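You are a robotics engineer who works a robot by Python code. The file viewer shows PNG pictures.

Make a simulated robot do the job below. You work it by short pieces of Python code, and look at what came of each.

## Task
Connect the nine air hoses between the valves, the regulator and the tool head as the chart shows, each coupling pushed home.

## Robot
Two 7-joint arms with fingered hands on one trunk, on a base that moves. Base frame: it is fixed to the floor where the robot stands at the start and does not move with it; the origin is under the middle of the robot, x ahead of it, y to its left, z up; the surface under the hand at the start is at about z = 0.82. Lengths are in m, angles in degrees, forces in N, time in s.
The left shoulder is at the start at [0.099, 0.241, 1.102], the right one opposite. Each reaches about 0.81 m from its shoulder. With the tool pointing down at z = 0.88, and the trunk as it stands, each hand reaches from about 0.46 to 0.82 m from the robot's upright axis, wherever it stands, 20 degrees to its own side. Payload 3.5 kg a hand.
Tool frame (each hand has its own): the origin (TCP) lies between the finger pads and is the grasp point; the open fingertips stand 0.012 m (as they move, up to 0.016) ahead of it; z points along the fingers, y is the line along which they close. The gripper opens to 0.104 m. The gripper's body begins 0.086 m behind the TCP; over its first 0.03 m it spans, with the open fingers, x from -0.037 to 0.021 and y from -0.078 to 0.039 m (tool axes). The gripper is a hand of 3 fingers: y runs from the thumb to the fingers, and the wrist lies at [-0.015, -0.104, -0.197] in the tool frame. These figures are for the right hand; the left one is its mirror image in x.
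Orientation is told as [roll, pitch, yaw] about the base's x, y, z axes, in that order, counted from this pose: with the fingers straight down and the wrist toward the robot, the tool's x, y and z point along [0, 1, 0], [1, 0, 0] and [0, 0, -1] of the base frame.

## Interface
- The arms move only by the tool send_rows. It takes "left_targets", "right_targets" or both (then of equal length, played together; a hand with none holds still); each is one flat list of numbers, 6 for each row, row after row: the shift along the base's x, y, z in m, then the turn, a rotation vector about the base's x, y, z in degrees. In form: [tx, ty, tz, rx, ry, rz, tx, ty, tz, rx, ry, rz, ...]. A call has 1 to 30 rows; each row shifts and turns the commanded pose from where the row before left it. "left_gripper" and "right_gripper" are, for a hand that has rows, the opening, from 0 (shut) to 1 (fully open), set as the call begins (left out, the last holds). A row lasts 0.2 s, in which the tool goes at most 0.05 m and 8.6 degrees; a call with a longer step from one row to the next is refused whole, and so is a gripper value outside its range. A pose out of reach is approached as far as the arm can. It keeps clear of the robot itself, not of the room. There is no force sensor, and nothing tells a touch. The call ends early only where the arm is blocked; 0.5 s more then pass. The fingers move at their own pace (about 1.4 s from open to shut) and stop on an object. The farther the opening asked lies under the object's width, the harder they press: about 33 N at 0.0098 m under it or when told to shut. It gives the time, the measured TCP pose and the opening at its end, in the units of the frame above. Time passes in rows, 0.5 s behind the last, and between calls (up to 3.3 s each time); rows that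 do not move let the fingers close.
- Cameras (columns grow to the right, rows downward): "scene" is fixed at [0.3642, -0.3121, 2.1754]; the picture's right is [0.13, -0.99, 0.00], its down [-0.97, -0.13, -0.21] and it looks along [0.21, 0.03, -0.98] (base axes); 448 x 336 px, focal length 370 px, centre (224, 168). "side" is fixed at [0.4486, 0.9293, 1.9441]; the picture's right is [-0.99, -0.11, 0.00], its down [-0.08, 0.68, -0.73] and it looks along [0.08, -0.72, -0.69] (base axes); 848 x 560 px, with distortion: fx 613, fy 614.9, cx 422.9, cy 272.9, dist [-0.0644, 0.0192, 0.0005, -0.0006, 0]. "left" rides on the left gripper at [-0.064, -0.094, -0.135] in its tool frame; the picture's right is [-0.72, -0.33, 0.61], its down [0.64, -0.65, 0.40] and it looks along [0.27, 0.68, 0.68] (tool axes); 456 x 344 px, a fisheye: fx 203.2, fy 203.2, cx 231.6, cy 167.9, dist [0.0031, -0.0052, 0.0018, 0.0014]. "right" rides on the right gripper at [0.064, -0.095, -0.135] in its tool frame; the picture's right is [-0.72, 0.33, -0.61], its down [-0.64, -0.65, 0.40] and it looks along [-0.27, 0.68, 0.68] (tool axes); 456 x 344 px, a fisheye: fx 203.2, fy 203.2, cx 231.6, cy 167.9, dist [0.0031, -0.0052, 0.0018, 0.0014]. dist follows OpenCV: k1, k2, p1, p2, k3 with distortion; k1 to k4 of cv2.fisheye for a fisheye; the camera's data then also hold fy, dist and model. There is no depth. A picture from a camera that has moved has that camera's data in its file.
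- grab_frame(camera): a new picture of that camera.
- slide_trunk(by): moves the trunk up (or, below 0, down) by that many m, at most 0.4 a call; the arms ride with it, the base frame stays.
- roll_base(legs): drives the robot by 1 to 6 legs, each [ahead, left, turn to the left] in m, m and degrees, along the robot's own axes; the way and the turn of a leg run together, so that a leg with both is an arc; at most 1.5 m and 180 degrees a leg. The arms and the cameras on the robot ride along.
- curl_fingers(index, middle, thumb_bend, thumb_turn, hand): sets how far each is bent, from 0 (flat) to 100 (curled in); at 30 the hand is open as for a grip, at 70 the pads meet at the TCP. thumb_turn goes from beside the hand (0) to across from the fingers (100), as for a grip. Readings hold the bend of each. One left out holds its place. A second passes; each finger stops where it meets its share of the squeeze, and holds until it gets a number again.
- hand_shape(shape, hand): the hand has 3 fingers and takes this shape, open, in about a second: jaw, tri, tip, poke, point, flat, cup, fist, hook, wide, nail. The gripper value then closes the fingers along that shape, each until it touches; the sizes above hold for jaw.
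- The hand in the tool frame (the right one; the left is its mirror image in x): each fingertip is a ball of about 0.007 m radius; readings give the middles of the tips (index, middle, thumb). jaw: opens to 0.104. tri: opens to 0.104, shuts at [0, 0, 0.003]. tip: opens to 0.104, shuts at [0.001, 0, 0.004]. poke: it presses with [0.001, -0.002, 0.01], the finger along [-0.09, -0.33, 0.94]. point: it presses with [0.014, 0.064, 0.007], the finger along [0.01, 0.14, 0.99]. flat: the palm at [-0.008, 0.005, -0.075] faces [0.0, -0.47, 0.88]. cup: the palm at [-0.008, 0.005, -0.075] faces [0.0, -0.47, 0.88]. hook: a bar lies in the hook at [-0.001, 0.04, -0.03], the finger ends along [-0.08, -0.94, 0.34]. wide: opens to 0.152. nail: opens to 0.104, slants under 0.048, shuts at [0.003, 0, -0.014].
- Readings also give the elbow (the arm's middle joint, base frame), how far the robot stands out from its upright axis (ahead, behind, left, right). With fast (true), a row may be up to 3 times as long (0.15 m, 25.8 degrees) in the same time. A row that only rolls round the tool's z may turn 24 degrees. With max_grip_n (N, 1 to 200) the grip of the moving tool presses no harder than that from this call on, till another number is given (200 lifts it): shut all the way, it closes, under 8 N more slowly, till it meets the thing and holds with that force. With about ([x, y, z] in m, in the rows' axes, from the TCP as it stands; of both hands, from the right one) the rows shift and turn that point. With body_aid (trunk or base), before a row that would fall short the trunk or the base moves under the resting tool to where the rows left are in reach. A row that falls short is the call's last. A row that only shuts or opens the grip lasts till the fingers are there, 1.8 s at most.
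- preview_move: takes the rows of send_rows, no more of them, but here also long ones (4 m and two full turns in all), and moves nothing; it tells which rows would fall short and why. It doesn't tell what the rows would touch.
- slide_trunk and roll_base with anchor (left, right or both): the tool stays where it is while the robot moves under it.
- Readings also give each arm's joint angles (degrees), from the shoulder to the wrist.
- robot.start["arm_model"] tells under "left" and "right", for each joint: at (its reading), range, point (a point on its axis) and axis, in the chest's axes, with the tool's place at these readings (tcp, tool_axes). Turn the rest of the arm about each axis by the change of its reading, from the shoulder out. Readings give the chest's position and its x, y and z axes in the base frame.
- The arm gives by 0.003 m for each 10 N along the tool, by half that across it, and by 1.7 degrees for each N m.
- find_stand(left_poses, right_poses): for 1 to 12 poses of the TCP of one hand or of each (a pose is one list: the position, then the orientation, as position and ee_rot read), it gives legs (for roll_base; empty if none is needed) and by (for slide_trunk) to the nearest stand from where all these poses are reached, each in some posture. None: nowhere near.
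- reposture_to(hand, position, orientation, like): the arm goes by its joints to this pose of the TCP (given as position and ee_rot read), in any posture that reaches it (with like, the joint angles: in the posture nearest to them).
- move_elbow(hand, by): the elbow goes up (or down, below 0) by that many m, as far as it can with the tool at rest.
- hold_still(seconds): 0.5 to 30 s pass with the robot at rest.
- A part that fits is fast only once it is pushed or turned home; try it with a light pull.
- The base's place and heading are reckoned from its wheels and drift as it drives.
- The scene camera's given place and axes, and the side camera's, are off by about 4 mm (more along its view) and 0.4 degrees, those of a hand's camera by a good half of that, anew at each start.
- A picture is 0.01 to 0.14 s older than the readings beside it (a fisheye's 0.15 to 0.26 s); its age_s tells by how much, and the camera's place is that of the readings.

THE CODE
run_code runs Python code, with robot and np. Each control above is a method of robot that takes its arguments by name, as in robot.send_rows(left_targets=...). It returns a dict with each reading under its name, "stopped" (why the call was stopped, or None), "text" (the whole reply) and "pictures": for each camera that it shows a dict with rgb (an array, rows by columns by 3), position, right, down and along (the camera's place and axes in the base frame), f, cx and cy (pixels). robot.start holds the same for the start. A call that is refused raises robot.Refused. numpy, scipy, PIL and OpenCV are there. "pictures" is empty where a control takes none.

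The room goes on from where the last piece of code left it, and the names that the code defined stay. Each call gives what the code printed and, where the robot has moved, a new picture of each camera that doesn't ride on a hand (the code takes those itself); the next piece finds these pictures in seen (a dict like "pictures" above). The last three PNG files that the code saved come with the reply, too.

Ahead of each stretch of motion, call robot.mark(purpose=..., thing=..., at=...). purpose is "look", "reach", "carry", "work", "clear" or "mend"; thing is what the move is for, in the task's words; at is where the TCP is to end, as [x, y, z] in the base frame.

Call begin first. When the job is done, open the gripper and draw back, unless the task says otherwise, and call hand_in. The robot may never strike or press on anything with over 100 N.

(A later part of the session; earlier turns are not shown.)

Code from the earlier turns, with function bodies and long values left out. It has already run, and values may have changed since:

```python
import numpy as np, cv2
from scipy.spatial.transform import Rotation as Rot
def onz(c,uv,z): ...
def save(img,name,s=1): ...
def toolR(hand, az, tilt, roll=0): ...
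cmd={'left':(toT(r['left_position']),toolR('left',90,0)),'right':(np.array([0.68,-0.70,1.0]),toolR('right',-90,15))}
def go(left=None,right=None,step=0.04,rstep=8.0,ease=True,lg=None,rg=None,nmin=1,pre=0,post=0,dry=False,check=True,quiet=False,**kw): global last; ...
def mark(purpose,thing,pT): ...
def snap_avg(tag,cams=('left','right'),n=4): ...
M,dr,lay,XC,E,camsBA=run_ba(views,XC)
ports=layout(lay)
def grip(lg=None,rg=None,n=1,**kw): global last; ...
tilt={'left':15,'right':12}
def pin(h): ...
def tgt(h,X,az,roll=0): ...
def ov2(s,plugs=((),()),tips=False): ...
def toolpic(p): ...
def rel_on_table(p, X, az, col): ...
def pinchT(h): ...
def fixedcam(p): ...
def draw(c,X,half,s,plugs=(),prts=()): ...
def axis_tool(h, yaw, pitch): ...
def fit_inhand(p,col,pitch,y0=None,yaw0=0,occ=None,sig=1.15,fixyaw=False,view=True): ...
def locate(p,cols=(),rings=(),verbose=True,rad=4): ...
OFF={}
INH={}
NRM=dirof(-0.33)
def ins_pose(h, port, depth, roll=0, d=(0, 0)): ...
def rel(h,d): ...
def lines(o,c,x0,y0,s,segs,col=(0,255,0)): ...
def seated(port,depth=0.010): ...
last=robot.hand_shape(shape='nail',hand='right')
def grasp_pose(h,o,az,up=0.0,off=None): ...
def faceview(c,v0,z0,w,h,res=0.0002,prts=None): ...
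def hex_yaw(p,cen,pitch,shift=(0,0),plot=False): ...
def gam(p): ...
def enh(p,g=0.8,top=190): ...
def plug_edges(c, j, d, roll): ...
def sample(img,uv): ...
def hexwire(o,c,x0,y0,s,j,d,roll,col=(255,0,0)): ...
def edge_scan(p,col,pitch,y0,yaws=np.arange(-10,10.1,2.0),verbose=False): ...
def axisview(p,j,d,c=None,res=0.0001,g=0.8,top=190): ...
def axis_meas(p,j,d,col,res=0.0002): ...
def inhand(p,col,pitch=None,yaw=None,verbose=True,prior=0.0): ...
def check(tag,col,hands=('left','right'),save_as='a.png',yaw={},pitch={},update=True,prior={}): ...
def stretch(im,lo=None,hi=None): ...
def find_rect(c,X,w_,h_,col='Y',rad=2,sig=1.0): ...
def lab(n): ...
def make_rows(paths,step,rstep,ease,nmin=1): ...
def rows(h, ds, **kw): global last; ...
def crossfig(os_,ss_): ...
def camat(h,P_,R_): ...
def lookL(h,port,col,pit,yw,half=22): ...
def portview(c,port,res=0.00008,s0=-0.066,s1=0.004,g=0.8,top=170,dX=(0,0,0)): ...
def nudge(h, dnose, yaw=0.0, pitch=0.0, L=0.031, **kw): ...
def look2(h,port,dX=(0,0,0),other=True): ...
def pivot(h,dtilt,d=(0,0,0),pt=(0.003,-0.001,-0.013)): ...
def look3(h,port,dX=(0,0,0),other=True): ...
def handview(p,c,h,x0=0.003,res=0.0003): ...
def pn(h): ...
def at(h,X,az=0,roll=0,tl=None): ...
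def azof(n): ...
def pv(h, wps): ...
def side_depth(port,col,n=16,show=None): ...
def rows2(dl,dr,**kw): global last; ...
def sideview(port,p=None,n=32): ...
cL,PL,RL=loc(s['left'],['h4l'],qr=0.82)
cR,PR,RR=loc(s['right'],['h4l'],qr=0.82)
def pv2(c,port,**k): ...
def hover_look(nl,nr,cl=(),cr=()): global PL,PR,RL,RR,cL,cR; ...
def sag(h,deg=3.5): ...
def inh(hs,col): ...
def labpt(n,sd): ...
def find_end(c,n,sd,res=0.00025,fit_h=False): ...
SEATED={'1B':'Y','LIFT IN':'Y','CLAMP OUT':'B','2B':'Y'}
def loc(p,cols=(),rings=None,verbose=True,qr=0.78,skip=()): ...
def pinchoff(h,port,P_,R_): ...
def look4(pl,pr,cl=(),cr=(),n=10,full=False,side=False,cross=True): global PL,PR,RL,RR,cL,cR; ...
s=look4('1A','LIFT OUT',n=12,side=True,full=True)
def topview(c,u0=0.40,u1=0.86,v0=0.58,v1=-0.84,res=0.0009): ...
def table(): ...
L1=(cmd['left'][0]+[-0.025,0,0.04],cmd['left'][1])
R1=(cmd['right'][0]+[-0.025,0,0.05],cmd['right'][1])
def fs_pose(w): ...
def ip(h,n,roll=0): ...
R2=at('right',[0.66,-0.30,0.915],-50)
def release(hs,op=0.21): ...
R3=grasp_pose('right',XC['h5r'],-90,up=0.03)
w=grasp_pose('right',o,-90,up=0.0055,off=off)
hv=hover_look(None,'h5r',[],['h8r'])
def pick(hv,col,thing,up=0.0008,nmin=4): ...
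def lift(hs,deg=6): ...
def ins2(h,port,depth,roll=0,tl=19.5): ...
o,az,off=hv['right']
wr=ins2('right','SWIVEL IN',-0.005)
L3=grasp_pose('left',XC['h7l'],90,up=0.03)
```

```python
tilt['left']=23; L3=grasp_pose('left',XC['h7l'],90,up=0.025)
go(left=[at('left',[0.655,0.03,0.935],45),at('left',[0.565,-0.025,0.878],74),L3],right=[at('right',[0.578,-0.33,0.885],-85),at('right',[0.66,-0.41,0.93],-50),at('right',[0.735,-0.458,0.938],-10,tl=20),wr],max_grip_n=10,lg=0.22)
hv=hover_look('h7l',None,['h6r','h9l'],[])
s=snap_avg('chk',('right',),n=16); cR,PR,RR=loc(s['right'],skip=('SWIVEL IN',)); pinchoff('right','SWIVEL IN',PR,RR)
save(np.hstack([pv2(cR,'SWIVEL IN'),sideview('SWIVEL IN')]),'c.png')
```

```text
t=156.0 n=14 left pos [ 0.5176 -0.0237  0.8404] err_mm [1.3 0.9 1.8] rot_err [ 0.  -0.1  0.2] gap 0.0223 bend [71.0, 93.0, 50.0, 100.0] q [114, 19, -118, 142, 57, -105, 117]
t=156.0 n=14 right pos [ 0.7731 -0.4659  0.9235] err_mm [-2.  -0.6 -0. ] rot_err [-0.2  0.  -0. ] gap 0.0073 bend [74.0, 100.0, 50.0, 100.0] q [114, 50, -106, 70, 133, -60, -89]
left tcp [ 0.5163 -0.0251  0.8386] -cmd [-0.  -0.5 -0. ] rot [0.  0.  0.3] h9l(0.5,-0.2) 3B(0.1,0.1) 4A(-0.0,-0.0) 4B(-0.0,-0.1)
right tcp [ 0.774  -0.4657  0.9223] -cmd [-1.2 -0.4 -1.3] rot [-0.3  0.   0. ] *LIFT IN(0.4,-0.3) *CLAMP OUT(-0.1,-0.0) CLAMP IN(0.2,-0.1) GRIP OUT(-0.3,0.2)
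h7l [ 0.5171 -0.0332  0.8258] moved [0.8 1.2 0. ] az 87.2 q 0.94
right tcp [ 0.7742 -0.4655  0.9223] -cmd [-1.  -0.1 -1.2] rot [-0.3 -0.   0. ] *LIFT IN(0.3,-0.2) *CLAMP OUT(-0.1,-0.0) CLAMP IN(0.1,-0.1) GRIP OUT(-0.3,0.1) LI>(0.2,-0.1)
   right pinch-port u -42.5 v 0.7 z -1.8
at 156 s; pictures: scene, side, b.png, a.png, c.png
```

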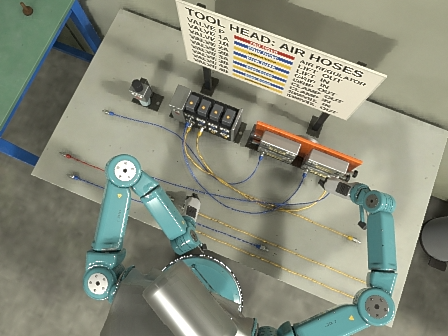

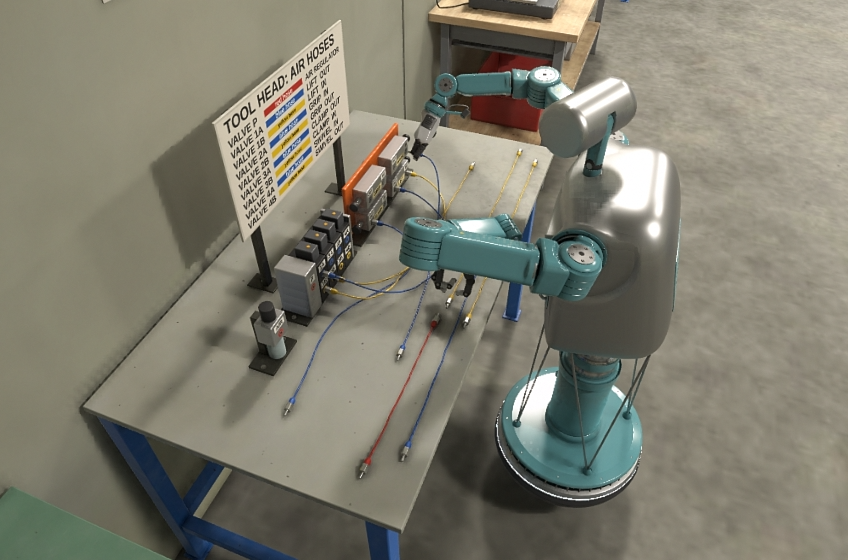

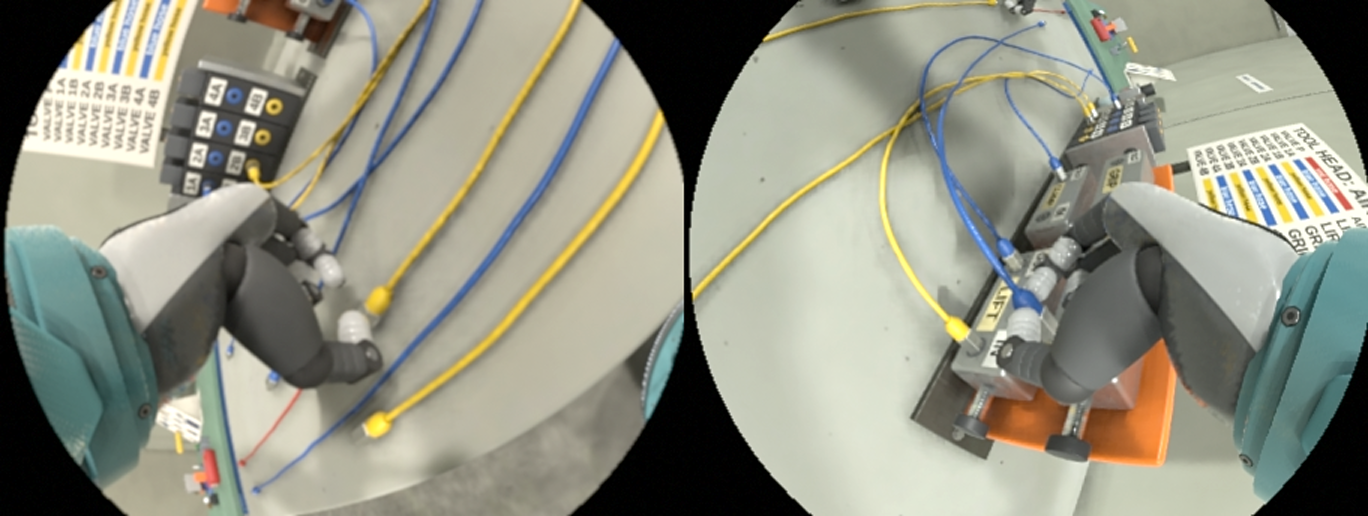

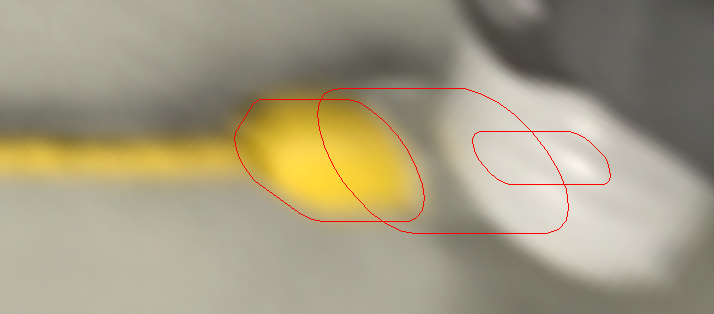

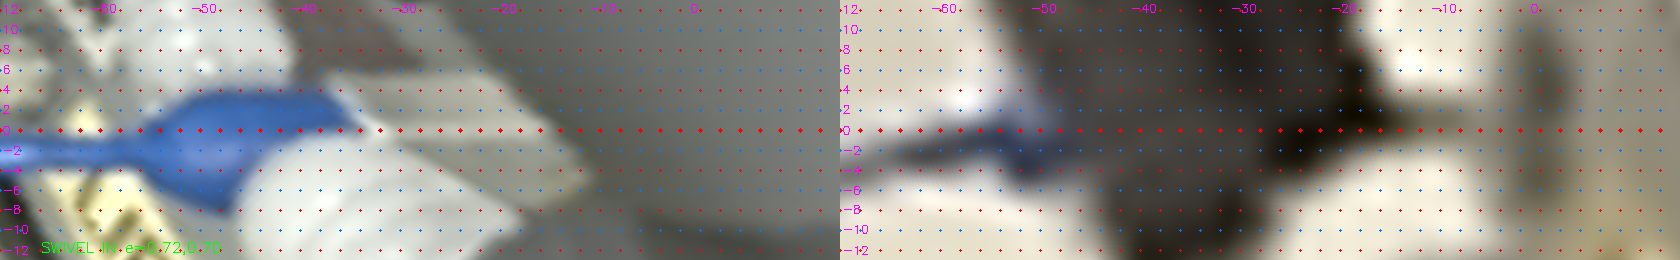

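```python
print(onz(cL,np.array([260.,252.]),0.8212),onz(cL,np.array([280.,232.]),0.8212))
o,az,off=hv['left']; XC['h7l']=o
grip(0.19,None)
pick({'left':(o,88.5,np.array([-0.001,-0.0005,0.0]))},'Y','yellow hose plug for VALVE 3B',nmin=3)
OFF['left']=np.array([-0.002,-0.001,0.001])
mark('carry','yellow hose plug to VALVE 3B',ports['3B']+[-0.036,0,-0.01])
st=[[1,0,6],[3,0,8],[5,0,8]]; rows2(st,None,max_grip_n=9); sag('left',6)
wl=ins2('left','3B',-0.005,roll=-22)
go(left=[at('left',[0.565,-0.03,0.88],76),at('left',[0.665,-0.03,0.915],42,-10),at('left',[0.74,-0.016,0.888],8,-20,tl=20),wl],right=rel('right',[4.5,0.6,0.4]),max_grip_n=10)
s=look4('3B','SWIVEL IN',n=16,side=True,full=True)
```

```text
[ 0.4759 -0.0079  0.8212] [ 0.4763 -0.0394  0.8212]
t=156.9 n=0 left pos [ 0.5175 -0.0237  0.8405] err_mm [1.2 0.9 1.9] rot_err [ 0.  -0.1  0.2] gap 0.0195 bend [73.0, 94.0, 50.0, 100.0] q [114, 19, -118, 142, 57, -105, 117]
   tips [[-0.0025, 0.0165, -0.0152], [0.0087, -0.0039, -0.0477], [-0.0023, -0.0169, -0.0161]]
t=159.4 n=0 left pos [ 0.5175 -0.0225  0.8164] err_mm [-0.9  0.4  2. ] rot_err [0.  0.  0.3] gap 0.0091 bend [74.0, 97.0, 50.0, 100.0] q [111, 18, -122, 140, 51, -104, 117]
   tips [[-0.0026, 0.0098, -0.0137], [0.0091, -0.0042, -0.0523], [-0.0025, -0.0139, -0.0151]]
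   left off [-1.  0.  0.] y0 -1.8 | hose t -0.0 0.1 sil -8.0 (0.27) | yaw hose 1.2 long 0.2 -> 0.3 q 0.96
left [ 0.0011 -0.0018 -0.0122] [0.9205 0.005  0.3907] [[-0.0026, 0.0098, -0.0137], [0.0091, -0.0042, -0.0523], [-0.0025, -0.0139, -0.0151]]
t=160.5 n=3 left pos [ 0.5239 -0.0225  0.8383] err_mm [-3.5  0.4  1.9] rot_err [-0.   0.   0.2] gap 0.0083 bend [74.0, 98.0, 50.0, 100.0] q [114, 20, -119, 141, 55, -102, 114]
left plug el 2.2 az -0.6
t=163.7 n=14 left pos [ 0.7792 -0.0081  0.8438] err_mm [-1.1 -0.7 -0.6] rot_err [-0.1 -0.   0.2] gap 0.0087 bend [74.0, 100.0, 50.0, 100.0] q [111, 27, -113, 75, 103, -51, -55]
t=163.7 n=14 right pos [ 0.7793 -0.4643  0.9234] err_mm [-0.3  0.4 -0.5] rot_err [ 0.3  0.1 -0. ] gap 0.0079 bend [75.0, 99.0, 50.0, 100.0] q [112, 49, -104, 68, 132, -61, -89]
left tcp [ 0.7786 -0.0081  0.8437] -cmd [-1.6 -0.8 -0.8] rot [-0.1 -0.1  0.3] *2B(-0.2,0.0) 2A(-0.0,-0.0) 3A(0.1,0.2) CLAMP IN(-0.2,0.0) GRIP OUT(0.1,-0.1)
right tcp [ 0.7793 -0.4633  0.9222] -cmd [-0.3  1.4 -1.7] rot [ 0.2  0.1 -0.1] *LIFT IN(0.3,-0.3) *CLAMP OUT(-0.3,-0.2) 3A(-0.1,0.4) CLAMP IN(0.3,-0.4) GRIP OUT(-0.1,0.0) LI>(0.0,0.1)
   right pinch-port u -37.3 v 2.8 z -1.9
   left pinch-port u -40.1 v 0.6 z -4.8
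at 164 s; pictures: scene, side, c.png, b.png, a.png
```

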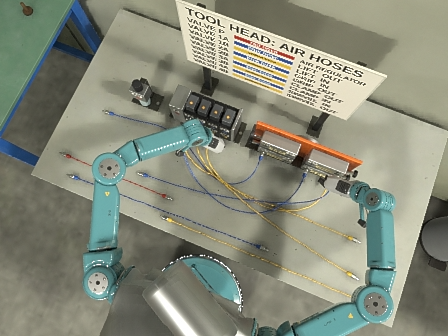

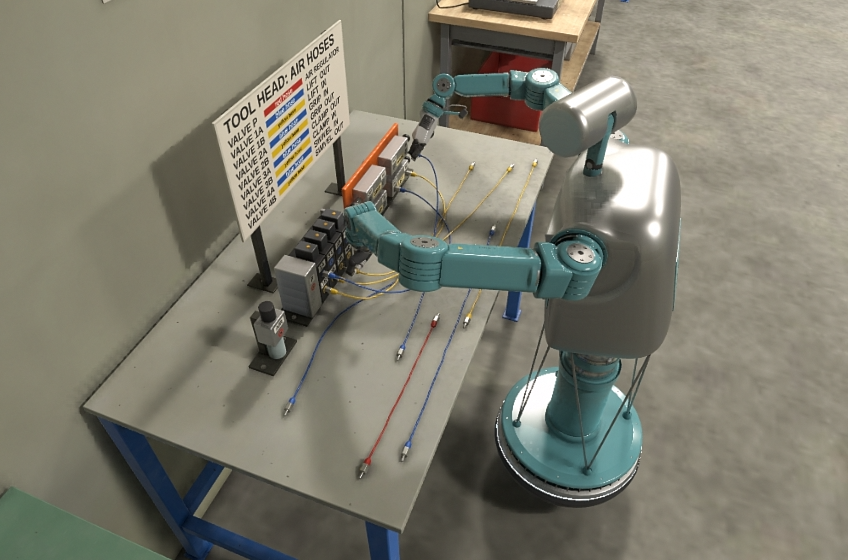

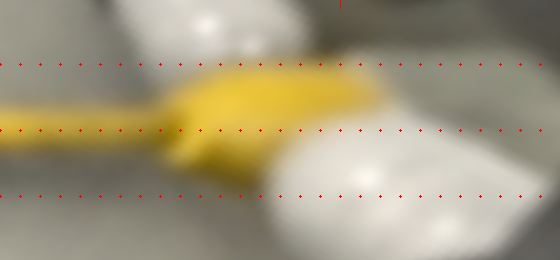

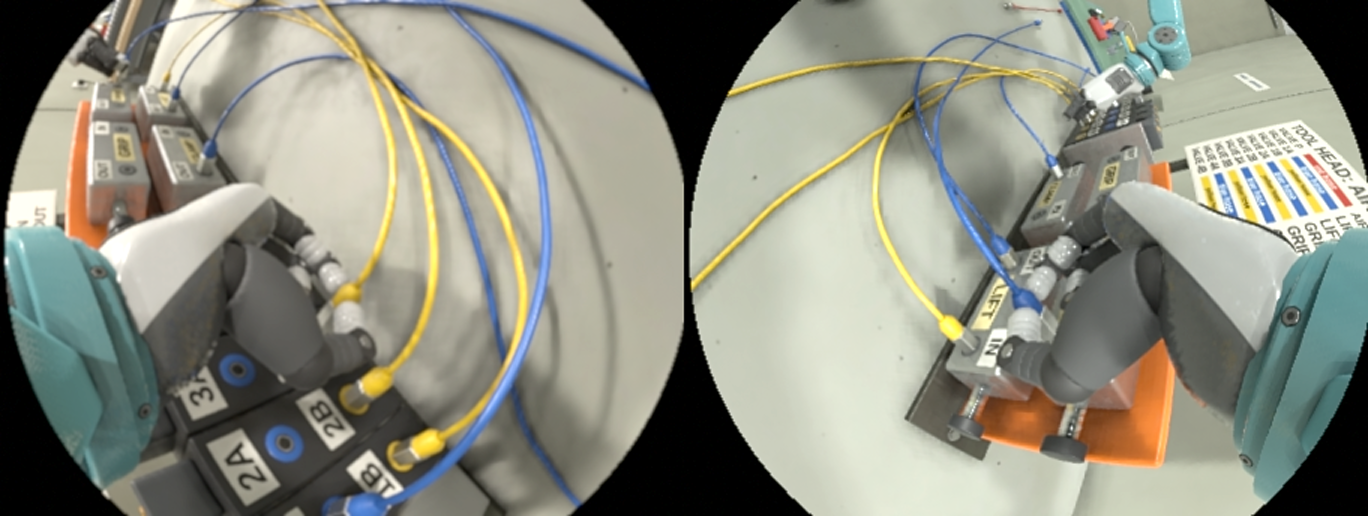

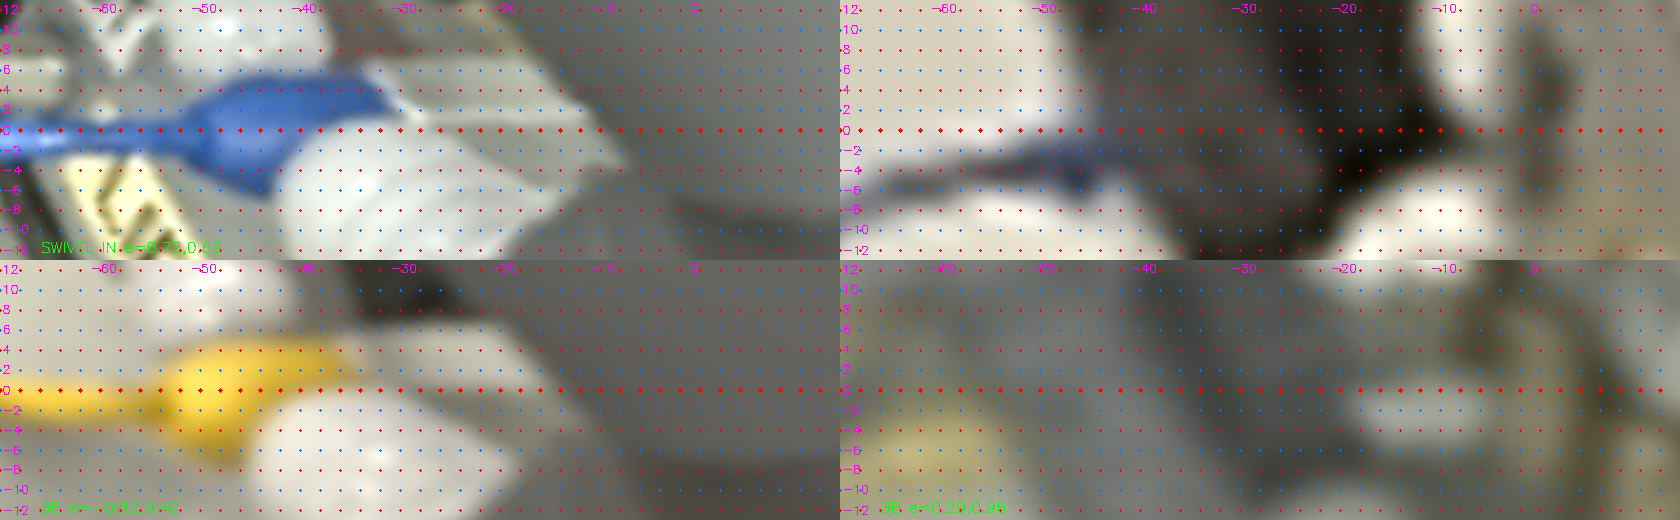

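```python
import inspect
mark('work','hose plugs into 3B and SWIVEL IN',cmd['left'][0]+[0.01,0,0.002])
rows2([[2,0.4,1.2],[2,0.2,0.6]],[[1,-0.9,0.9],[1,-0.5,0.5]],max_grip_n=10)
s=look4('3B','SWIVEL IN',side=True)
```

```text
t=164.5 n=2 left pos [ 0.7821 -0.007   0.847 ] err_mm [-2.1 -0.2  0.8] rot_err [-0.1 -0.   0.2] gap 0.008 bend [75.0, 99.0, 50.0, 100.0] q [111, 27, -113, 74, 104, -52, -56]
t=164.5 n=2 right pos [ 0.7795 -0.4658  0.9246] err_mm [-2.1  0.3 -0.7] rot_err [ 0.3  0.1 -0. ] gap 0.0079 bend [75.0, 99.0, 50.0, 100.0] q [112, 49, -103, 67, 132, -61, -89]
left tcp [ 0.7807 -0.0077  0.8456] -cmd [-3.5 -0.9 -0.7] rot [-0.1 -0.1  0.2] *2B(-0.3,-0.0) *1A(0.5,0.6) 2A(0.0,-0.1) CLAMP IN(-0.2,0.0) GRIP OUT(0.1,-0.1)
right tcp [ 0.7808 -0.4651  0.9235] -cmd [-0.9  1.1 -1.9] rot [ 0.3  0.1 -0.2] *LIFT IN(0.4,-0.3) *CLAMP OUT(-0.3,0.1) 3A(0.2,0.3) CLAMP IN(0.2,-0.2) GRIP OUT(-0.3,0.1) LI>(-0.1,-0.1)
   right pinch-port u -35.9 v 1.0 z -0.6
   left pinch-port u -37.9 v 1.1 z -2.9
at 165 s; pictures: scene, side, a.png
```

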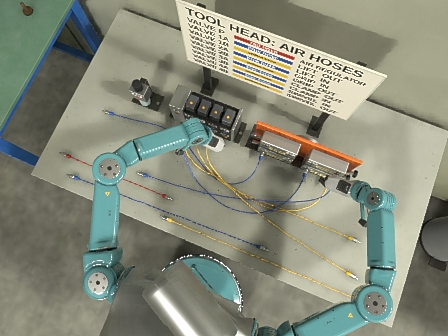

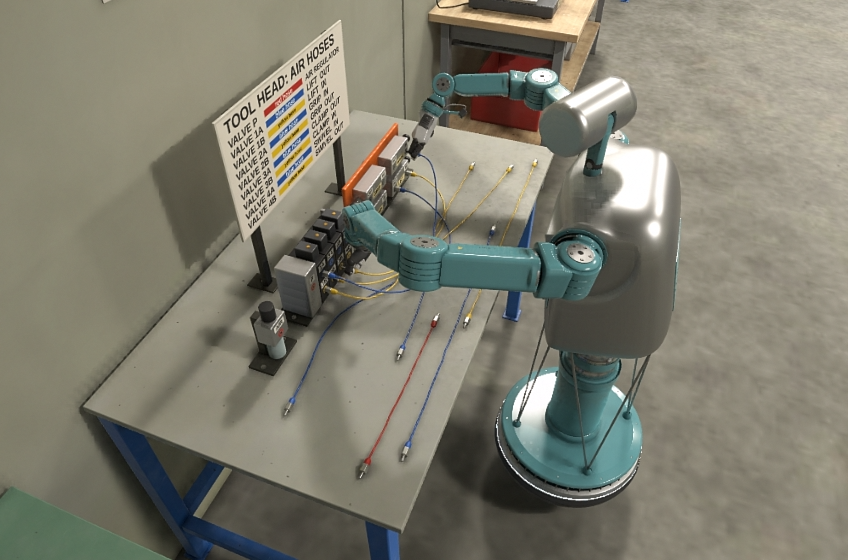

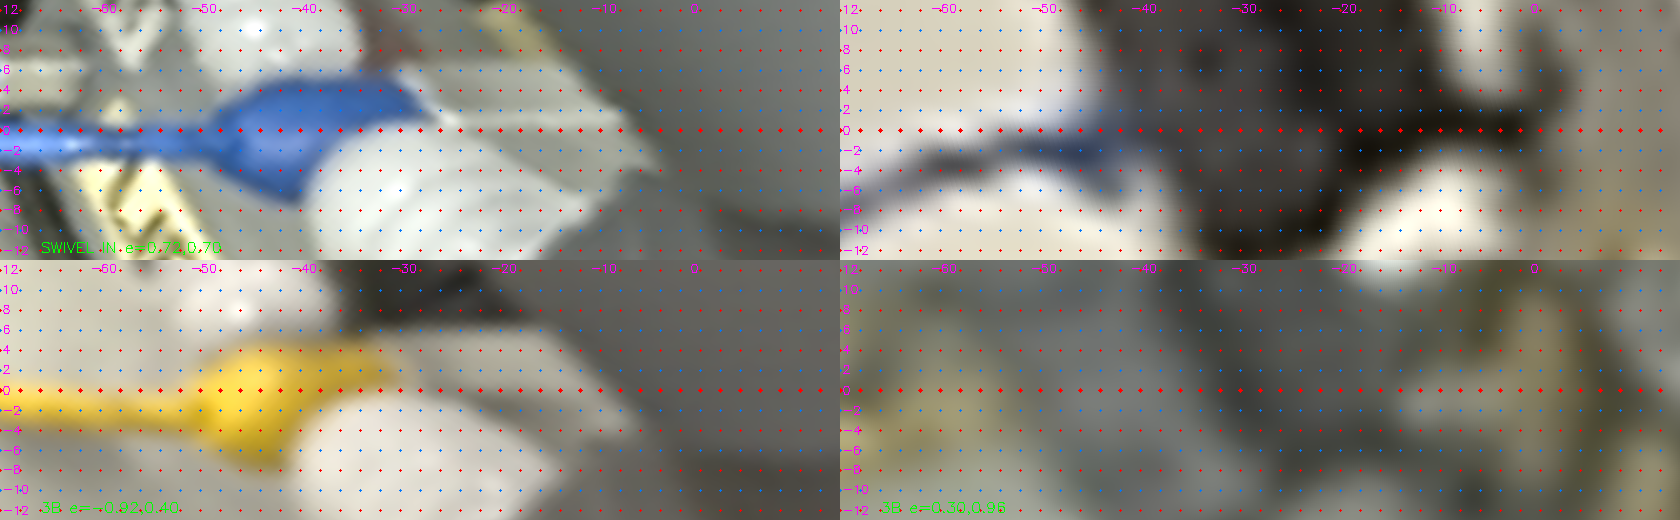

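```python
rows2([[3,-0.2,0.2],[3,0,0],[2.5,0,0]],[[2.5,-0.4,0.4],[2.5,0,0],[2,0,0]],max_grip_n=10)
s=look4('3B','SWIVEL IN',side=True)
```

```text
t=165.6 n=3 left pos [ 0.7837 -0.0119  0.8491] err_mm [-9.  -4.9  2.7] rot_err [-0.   0.2  0. ] gap 0.0093 bend [75.0, 100.0, 50.0, 100.0] q [110, 26, -112, 72, 104, -53, -57]
t=165.6 n=3 right pos [ 0.7837 -0.4664  0.9263] err_mm [-5.   0.1  0.6] rot_err [0.2 0.1 0.1] gap 0.0081 bend [75.0, 100.0, 50.0, 100.0] q [111, 48, -103, 64, 133, -62, -90]
left tcp [ 0.7836 -0.0117  0.8475] -cmd [-9.2 -4.7  1. ] rot [0.  0.2 0. ] *2B(-0.5,0.2) *1A(0.3,0.1) 2A(0.1,-0.1) CLAMP IN(-0.4,-0.1) GRIP IN(-0.2,0.0) GRIP OUT(-0.0,0.0) SWIVEL OUT(0.4,-0.2) GR<(0.3,0.2)
right tcp [ 0.7852 -0.4655  0.9246] -cmd [-3.5  1.  -1.2] rot [0.2 0.1 0. ] *LIFT IN(0.4,-0.3) *CLAMP OUT(-0.4,0.0) 4B(0.2,0.1) CLAMP IN(0.3,-0.2) GRIP IN(-0.4,0.2) GRIP OUT(-0.2,0.0) LI>(0.2,-0.0)
   right pinch-port u -31.5 v 0.5 z 0.5
   left pinch-port u -35.1 v -2.9 z -1.0
at 166 s; pictures: scene, side, a.png
```

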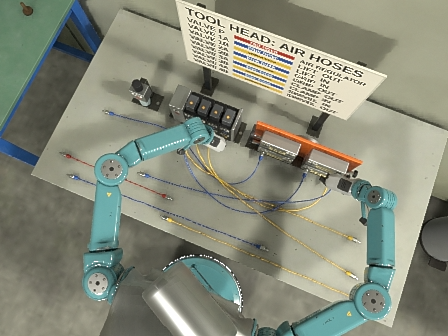

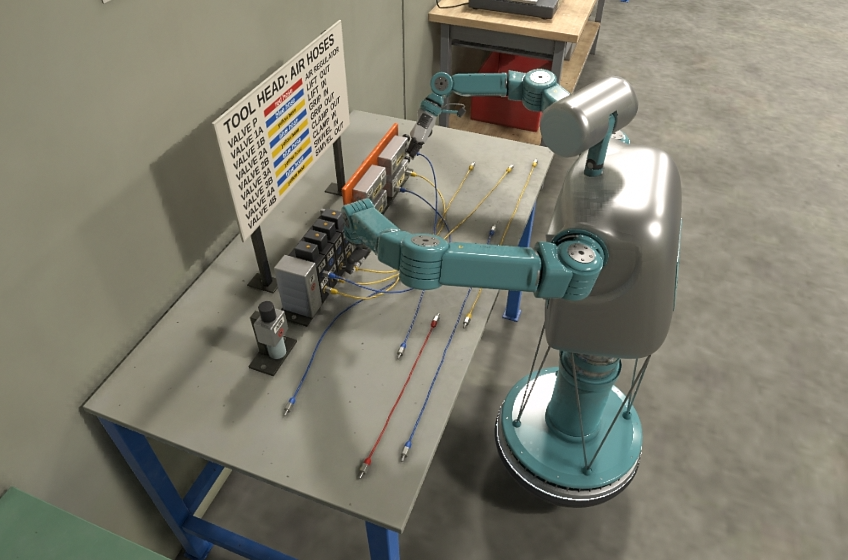

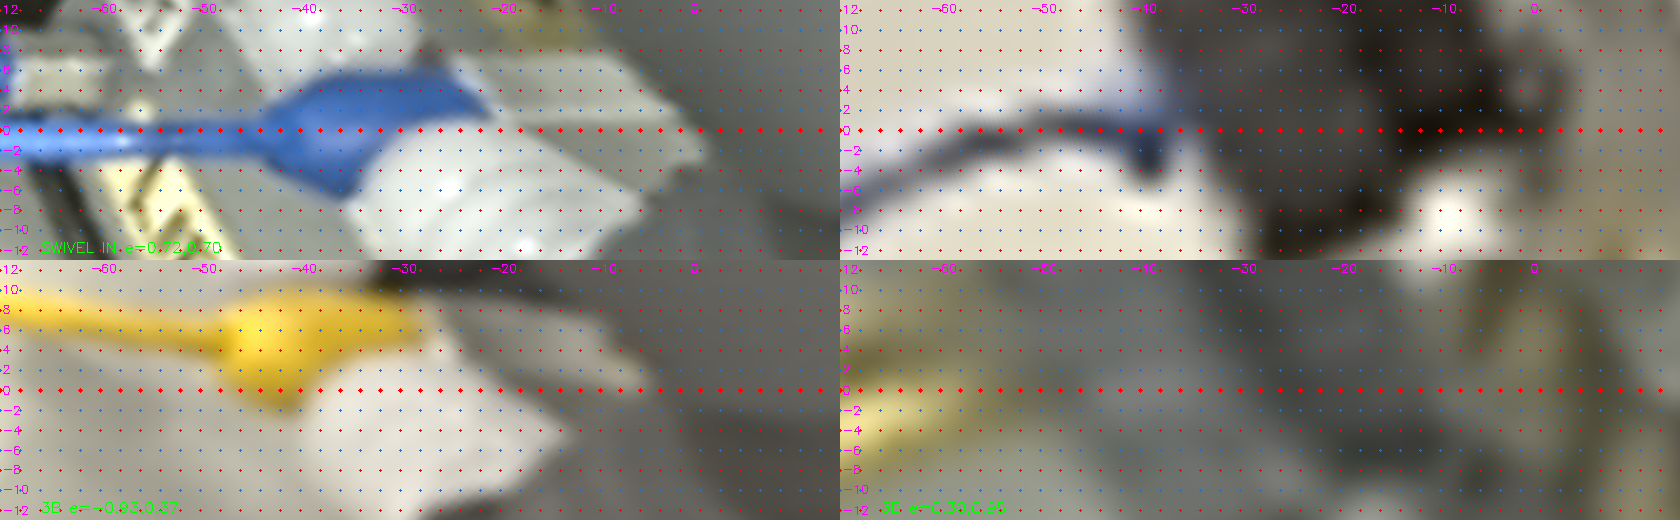

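```python
s2=snap_avg('chk',('left','right','side','scene'),n=24)
cL,PL,RL=loc(s2['left'],(),skip=('3B','SWIVEL IN')); cR,PR,RR=loc(s2['right'],(),skip=('3B','SWIVEL IN'))
save(np.hstack([enh(s2['left'])['rgb'],enh(s2['right'])['rgb']]),'b.png',1.8)
save(np.vstack([np.hstack([pv2(cL,'3B',g=0.6,top=150),pv2(cR,'3B',g=0.6,top=150)]),np.hstack([sideview('3B',s2['side']),pv2(fixedcam(s2['scene']),'3B')])]),'a.png')
print(INH, last['left_fingertips'])
```

```text
left tcp [ 0.7836 -0.0117  0.8475] -cmd [-9.2 -4.8  1. ] rot [-0.   0.2  0. ] *2B(-0.5,0.3) 2A(0.1,-0.0) CLAMP IN(-0.3,-0.1) GRIP IN(-0.0,-0.0) GRIP OUT(0.0,-0.0) GR<(0.4,0.1)
right tcp [ 0.7852 -0.4655  0.9246] -cmd [-3.5  1.  -1.2] rot [0.2 0.1 0. ] *LIFT IN(0.4,-0.3) *CLAMP OUT(-0.4,0.0) 4B(0.2,0.1) CLAMP IN(0.3,-0.3) GRIP IN(-0.4,0.2) GRIP OUT(-0.2,0.0) LI>(0.2,-0.0)
{'left': (array([ 0.0013, -0.0018, -0.0128]), array([0.9563, 0.0049, 0.2924])), 'right': (array([-0.0032, -0.0018, -0.0099]), array([-0.9702,  0.0128,  0.2419]))} [[-0.0038, 0.0103, -0.0142], [0.0086, -0.002, -0.0578], [-0.0041, -0.0139, -0.0153]]
at 166 s; pictures: b.png, a.png
```

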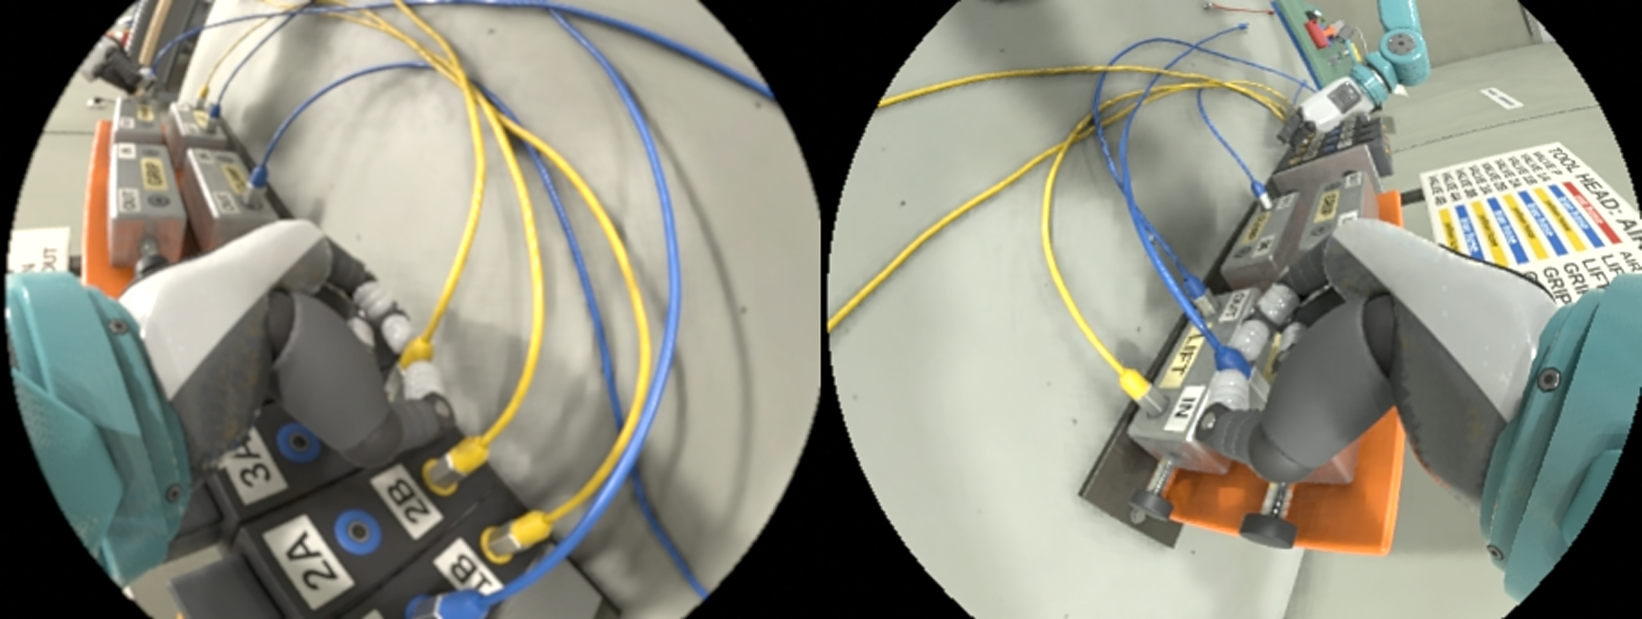

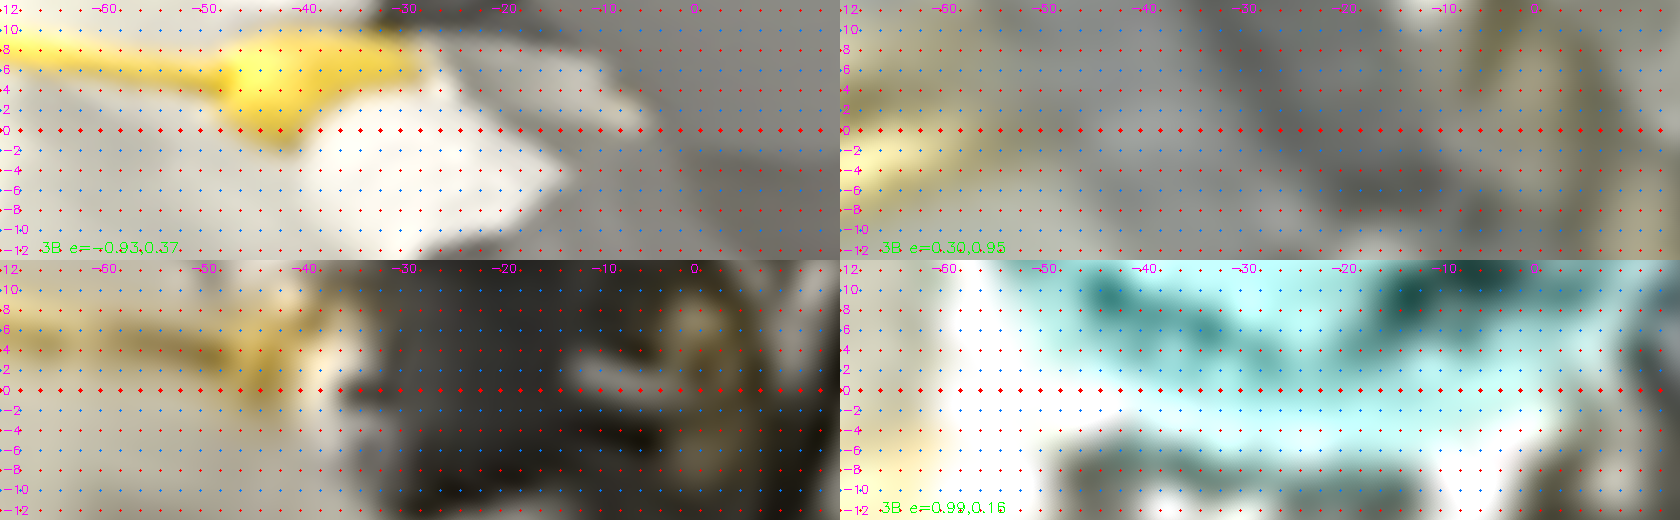

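```python
mark('work','hose plug into SWIVEL IN',cmd['right'][0]+[0.0135,0,0])
rows2([[-3,0,0],[-3,-0.3,0],[-1.5,-0.3,0],[0,0,0],[0,0,0]],None,max_grip_n=10)
rows2(None,[[2,0,0.2],[3,-0.3,0.2],[3,-0.5,0],[3,-0.5,0],[3,-0.5,0],[0,0,0]],max_grip_n=24)
s=look4('3B','SWIVEL IN',side=True)
save(np.hstack([sideview('3B'),pv2(cL,'3B')]),'c.png')
```

```text
t=166.8 n=5 left pos [ 0.7833 -0.0093  0.8481] err_mm [-1.9 -1.7  1.7] rot_err [ 0.  -0.2  0.2] gap 0.0087 bend [75.0, 100.0, 50.0, 100.0] q [112, 26, -114, 73, 105, -51, -56]
t=168.1 n=6 right pos [ 0.7948 -0.4655  0.9259] err_mm [-7.8  2.8 -0.2] rot_err [0.2 0.4 0.5] gap 0.0075 bend [75.0, 100.0, 50.0, 100.0] q [110, 45, -102, 58, 134, -65, -92]
left tcp [ 0.7824 -0.0092  0.848 ] -cmd [-2.8 -1.6  1.6] rot [ 0.1 -0.3  0.2] *2B(-0.4,0.1) *1A(0.3,0.3) 2A(0.2,-0.2) GRIP IN(-0.3,0.1) GRIP OUT(-0.1,0.1) SWIVEL OUT(0.3,-0.1)
right tcp [ 0.7943 -0.4647  0.9239] -cmd [-8.3  3.6 -2.3] rot [0.2 0.5 0.5] *LIFT IN(0.1,-0.5) *CLAMP OUT(-0.3,0.3) CLAMP IN(0.3,-0.2) GRIP IN(-0.4,0.1) LI>(-0.0,-0.1)
   right pinch-port u -22.3 v 1.3 z -0.2
   left pinch-port u -36.3 v -0.5 z -0.5
at 168 s; pictures: scene, side, a.png, c.png
```

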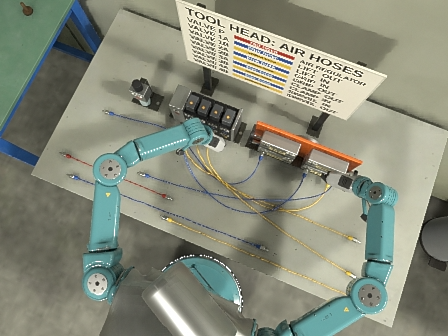

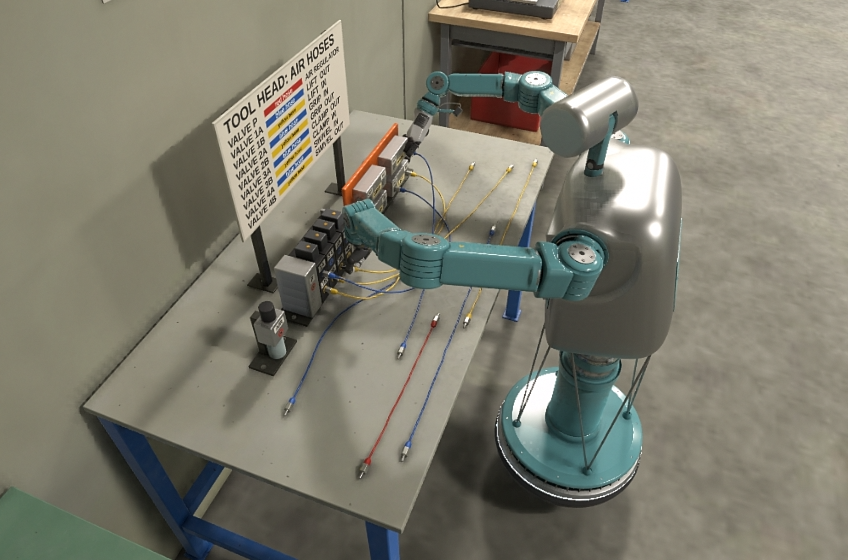

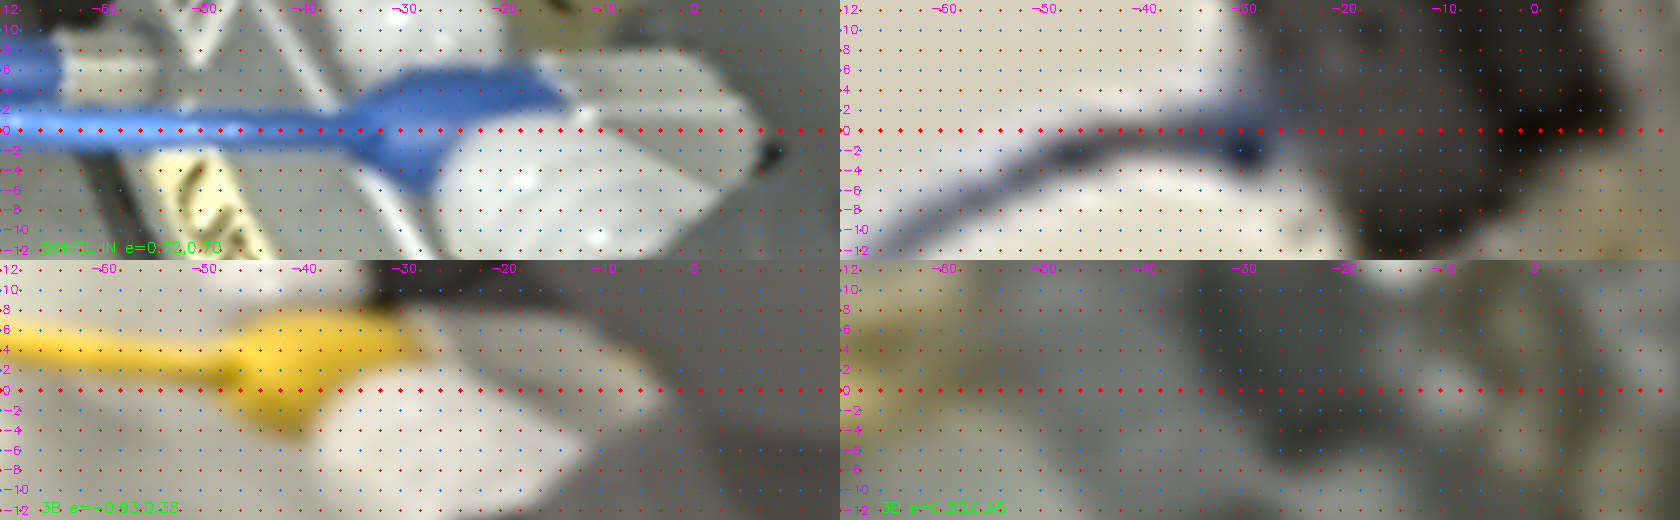

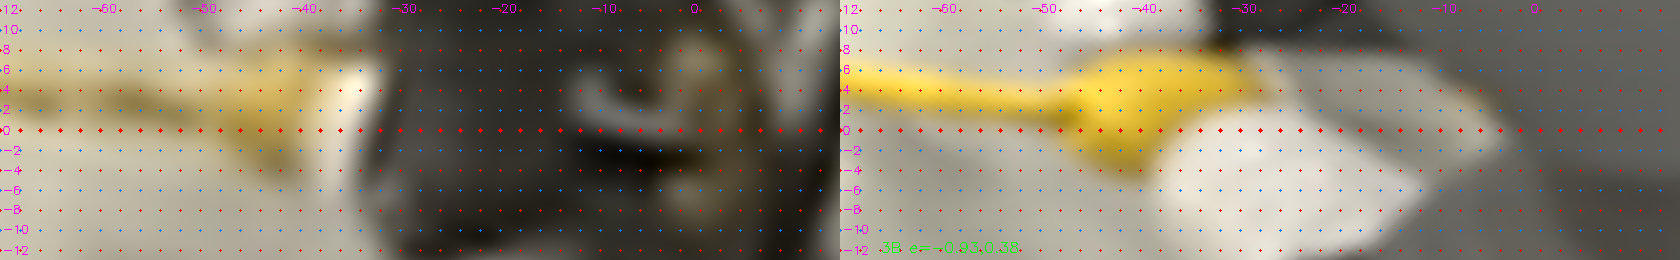

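```python
rows2([[-1.5,0,0],[-1.5,0,0.3],[0,0.2,1.0],[0,0,0]],[[-4,1,0],[-4,1,0],[-3,0.5,0],[0,0,0]],max_grip_n=12)
s=look4('3B','SWIVEL IN',side=True)
save(np.hstack([sideview('3B'),pv2(cL,'3B')]),'c.png')
```

```text
t=169.7 n=4 left pos [ 0.7802 -0.0095  0.8491] err_mm [-2.  -2.1  1.4] rot_err [0.  0.  0.2] gap 0.0078 bend [75.0, 100.0, 50.0, 100.0] q [112, 27, -114, 75, 104, -51, -55]
t=169.7 n=4 right pos [ 0.7919 -0.4662  0.926 ] err_mm [ 0.2 -0.3 -0.1] rot_err [ 0.3 -0.  -0.1] gap 0.0067 bend [74.0, 100.0, 50.0, 100.0] q [110, 47, -102, 62, 133, -63, -91]
left tcp [ 0.7807 -0.008   0.8474] -cmd [-1.5 -0.6 -0.3] rot [-0.  -0.1  0.3] *2B(-0.4,0.3) *1A(0.3,0.6) 2A(0.1,-0.1) CLAMP IN(-0.2,0.1) GRIP OUT(0.2,0.1)
right tcp [ 0.7933 -0.4661  0.9249] -cmd [ 1.7 -0.3 -1.2] rot [ 0.2 -0.  -0.2] *LIFT IN(0.3,-0.4) *CLAMP OUT(-0.2,0.2) CLAMP IN(0.4,-0.2) GRIP IN(-0.2,0.2) GRIP OUT(-0.1,0.1) LI>(0.1,-0.0)
   right pinch-port u -23.3 v -0.0 z 0.8
   left pinch-port u -38.0 v 0.7 z -1.0
at 170 s; pictures: scene, side, a.png, c.png
```

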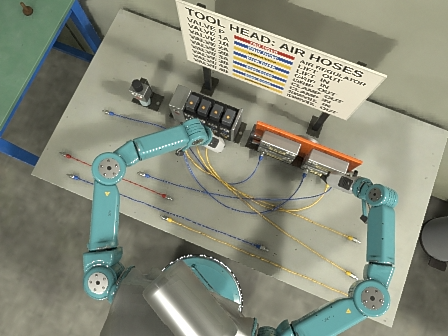

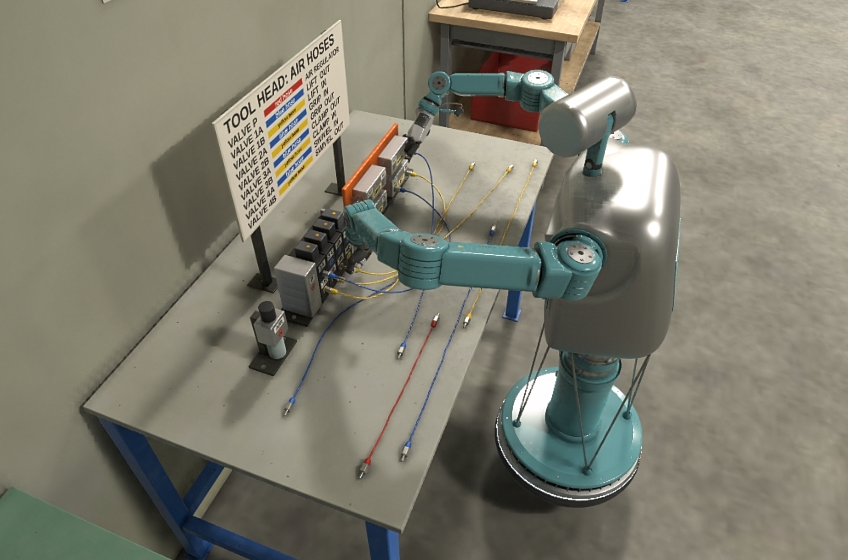

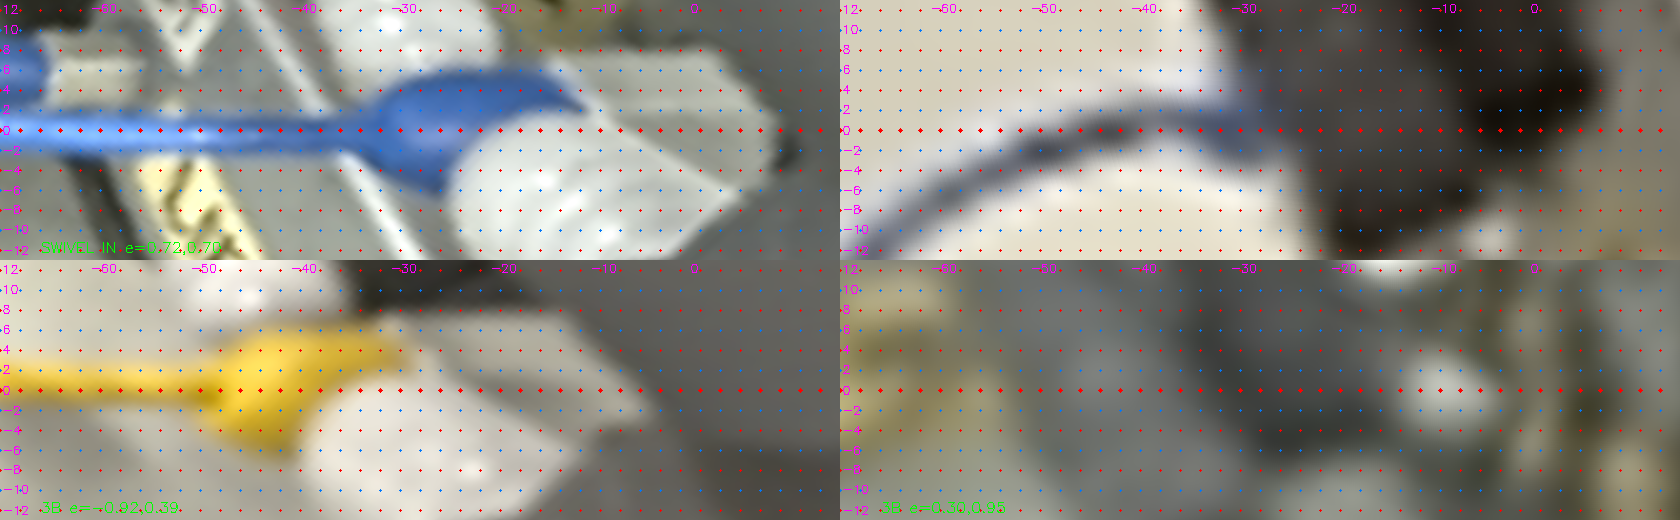

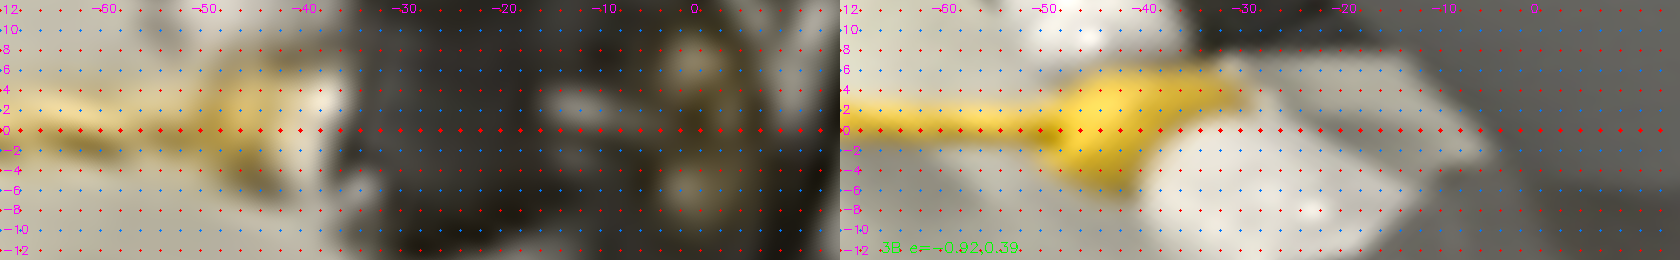

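```python
SEATED['SWIVEL IN']='B'
release(['right'],0.21)
mark('work','hose plug into 3B',cmd['left'][0]+[0.008,0,0.001])
rows2([[1.5,0.3,0.6],[1.5,0.2,0.4],[0,0,0]],[[-8,0,8],[-12,-3,8],[-12,-6,4]],max_grip_n=10)
s=look4('3B',None)
save(np.hstack([sideview('3B'),pv2(cL,'3B')]),'b.png')
st=table()
```

```text
t=170.8 n=3 right pos [ 0.7931 -0.4673  0.9331] err_mm [-0.  -1.5 -0. ] rot_err [ 0.3  0.1 -0. ] gap 0.0208 bend [72.0, 97.0, 50.0, 100.0] q [111, 46, -101, 61, 132, -64, -90]
t=172.5 n=3 left pos [ 0.7827 -0.0086  0.8509] err_mm [-2.5 -1.7  2.2] rot_err [0.  0.  0.3] gap 0.0079 bend [75.0, 99.0, 50.0, 100.0] q [112, 27, -114, 73, 105, -52, -56]
t=172.5 n=3 right pos [ 0.761  -0.4754  0.9515] err_mm [-0.1 -0.5 -1.6] rot_err [ 0.3  0.1 -0. ] gap 0.0212 bend [72.0, 93.0, 50.0, 100.0] q [115, 53, -103, 72, 131, -63, -86]
left tcp [ 0.7819 -0.009   0.8496] -cmd [-3.3 -2.1  0.9] rot [-0.  -0.2  0.2] *2B(-0.3,0.3) 2A(0.0,-0.0) CLAMP IN(-0.1,-0.0) GRIP IN(-0.4,0.0) GRIP OUT(0.4,-0.0) SWIVEL OUT(0.1,-0.2)
right tcp [ 0.7617 -0.4742  0.9512] -cmd [ 0.5  0.6 -1.9] rot [ 0.3  0.1 -0.1] *LIFT IN(0.4,-0.2) *CLAMP OUT(-0.3,-0.3) 4B(0.2,0.1) CLAMP IN(-0.0,-0.0) GRIP OUT(-0.3,0.1) SW>(-0.0,-0.0) LI>(0.3,-0.1)
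   left pinch-port u -36.8 v -0.2 z 1.2
at 173 s; pictures: scene, side, a.png, b.png, c.png
```

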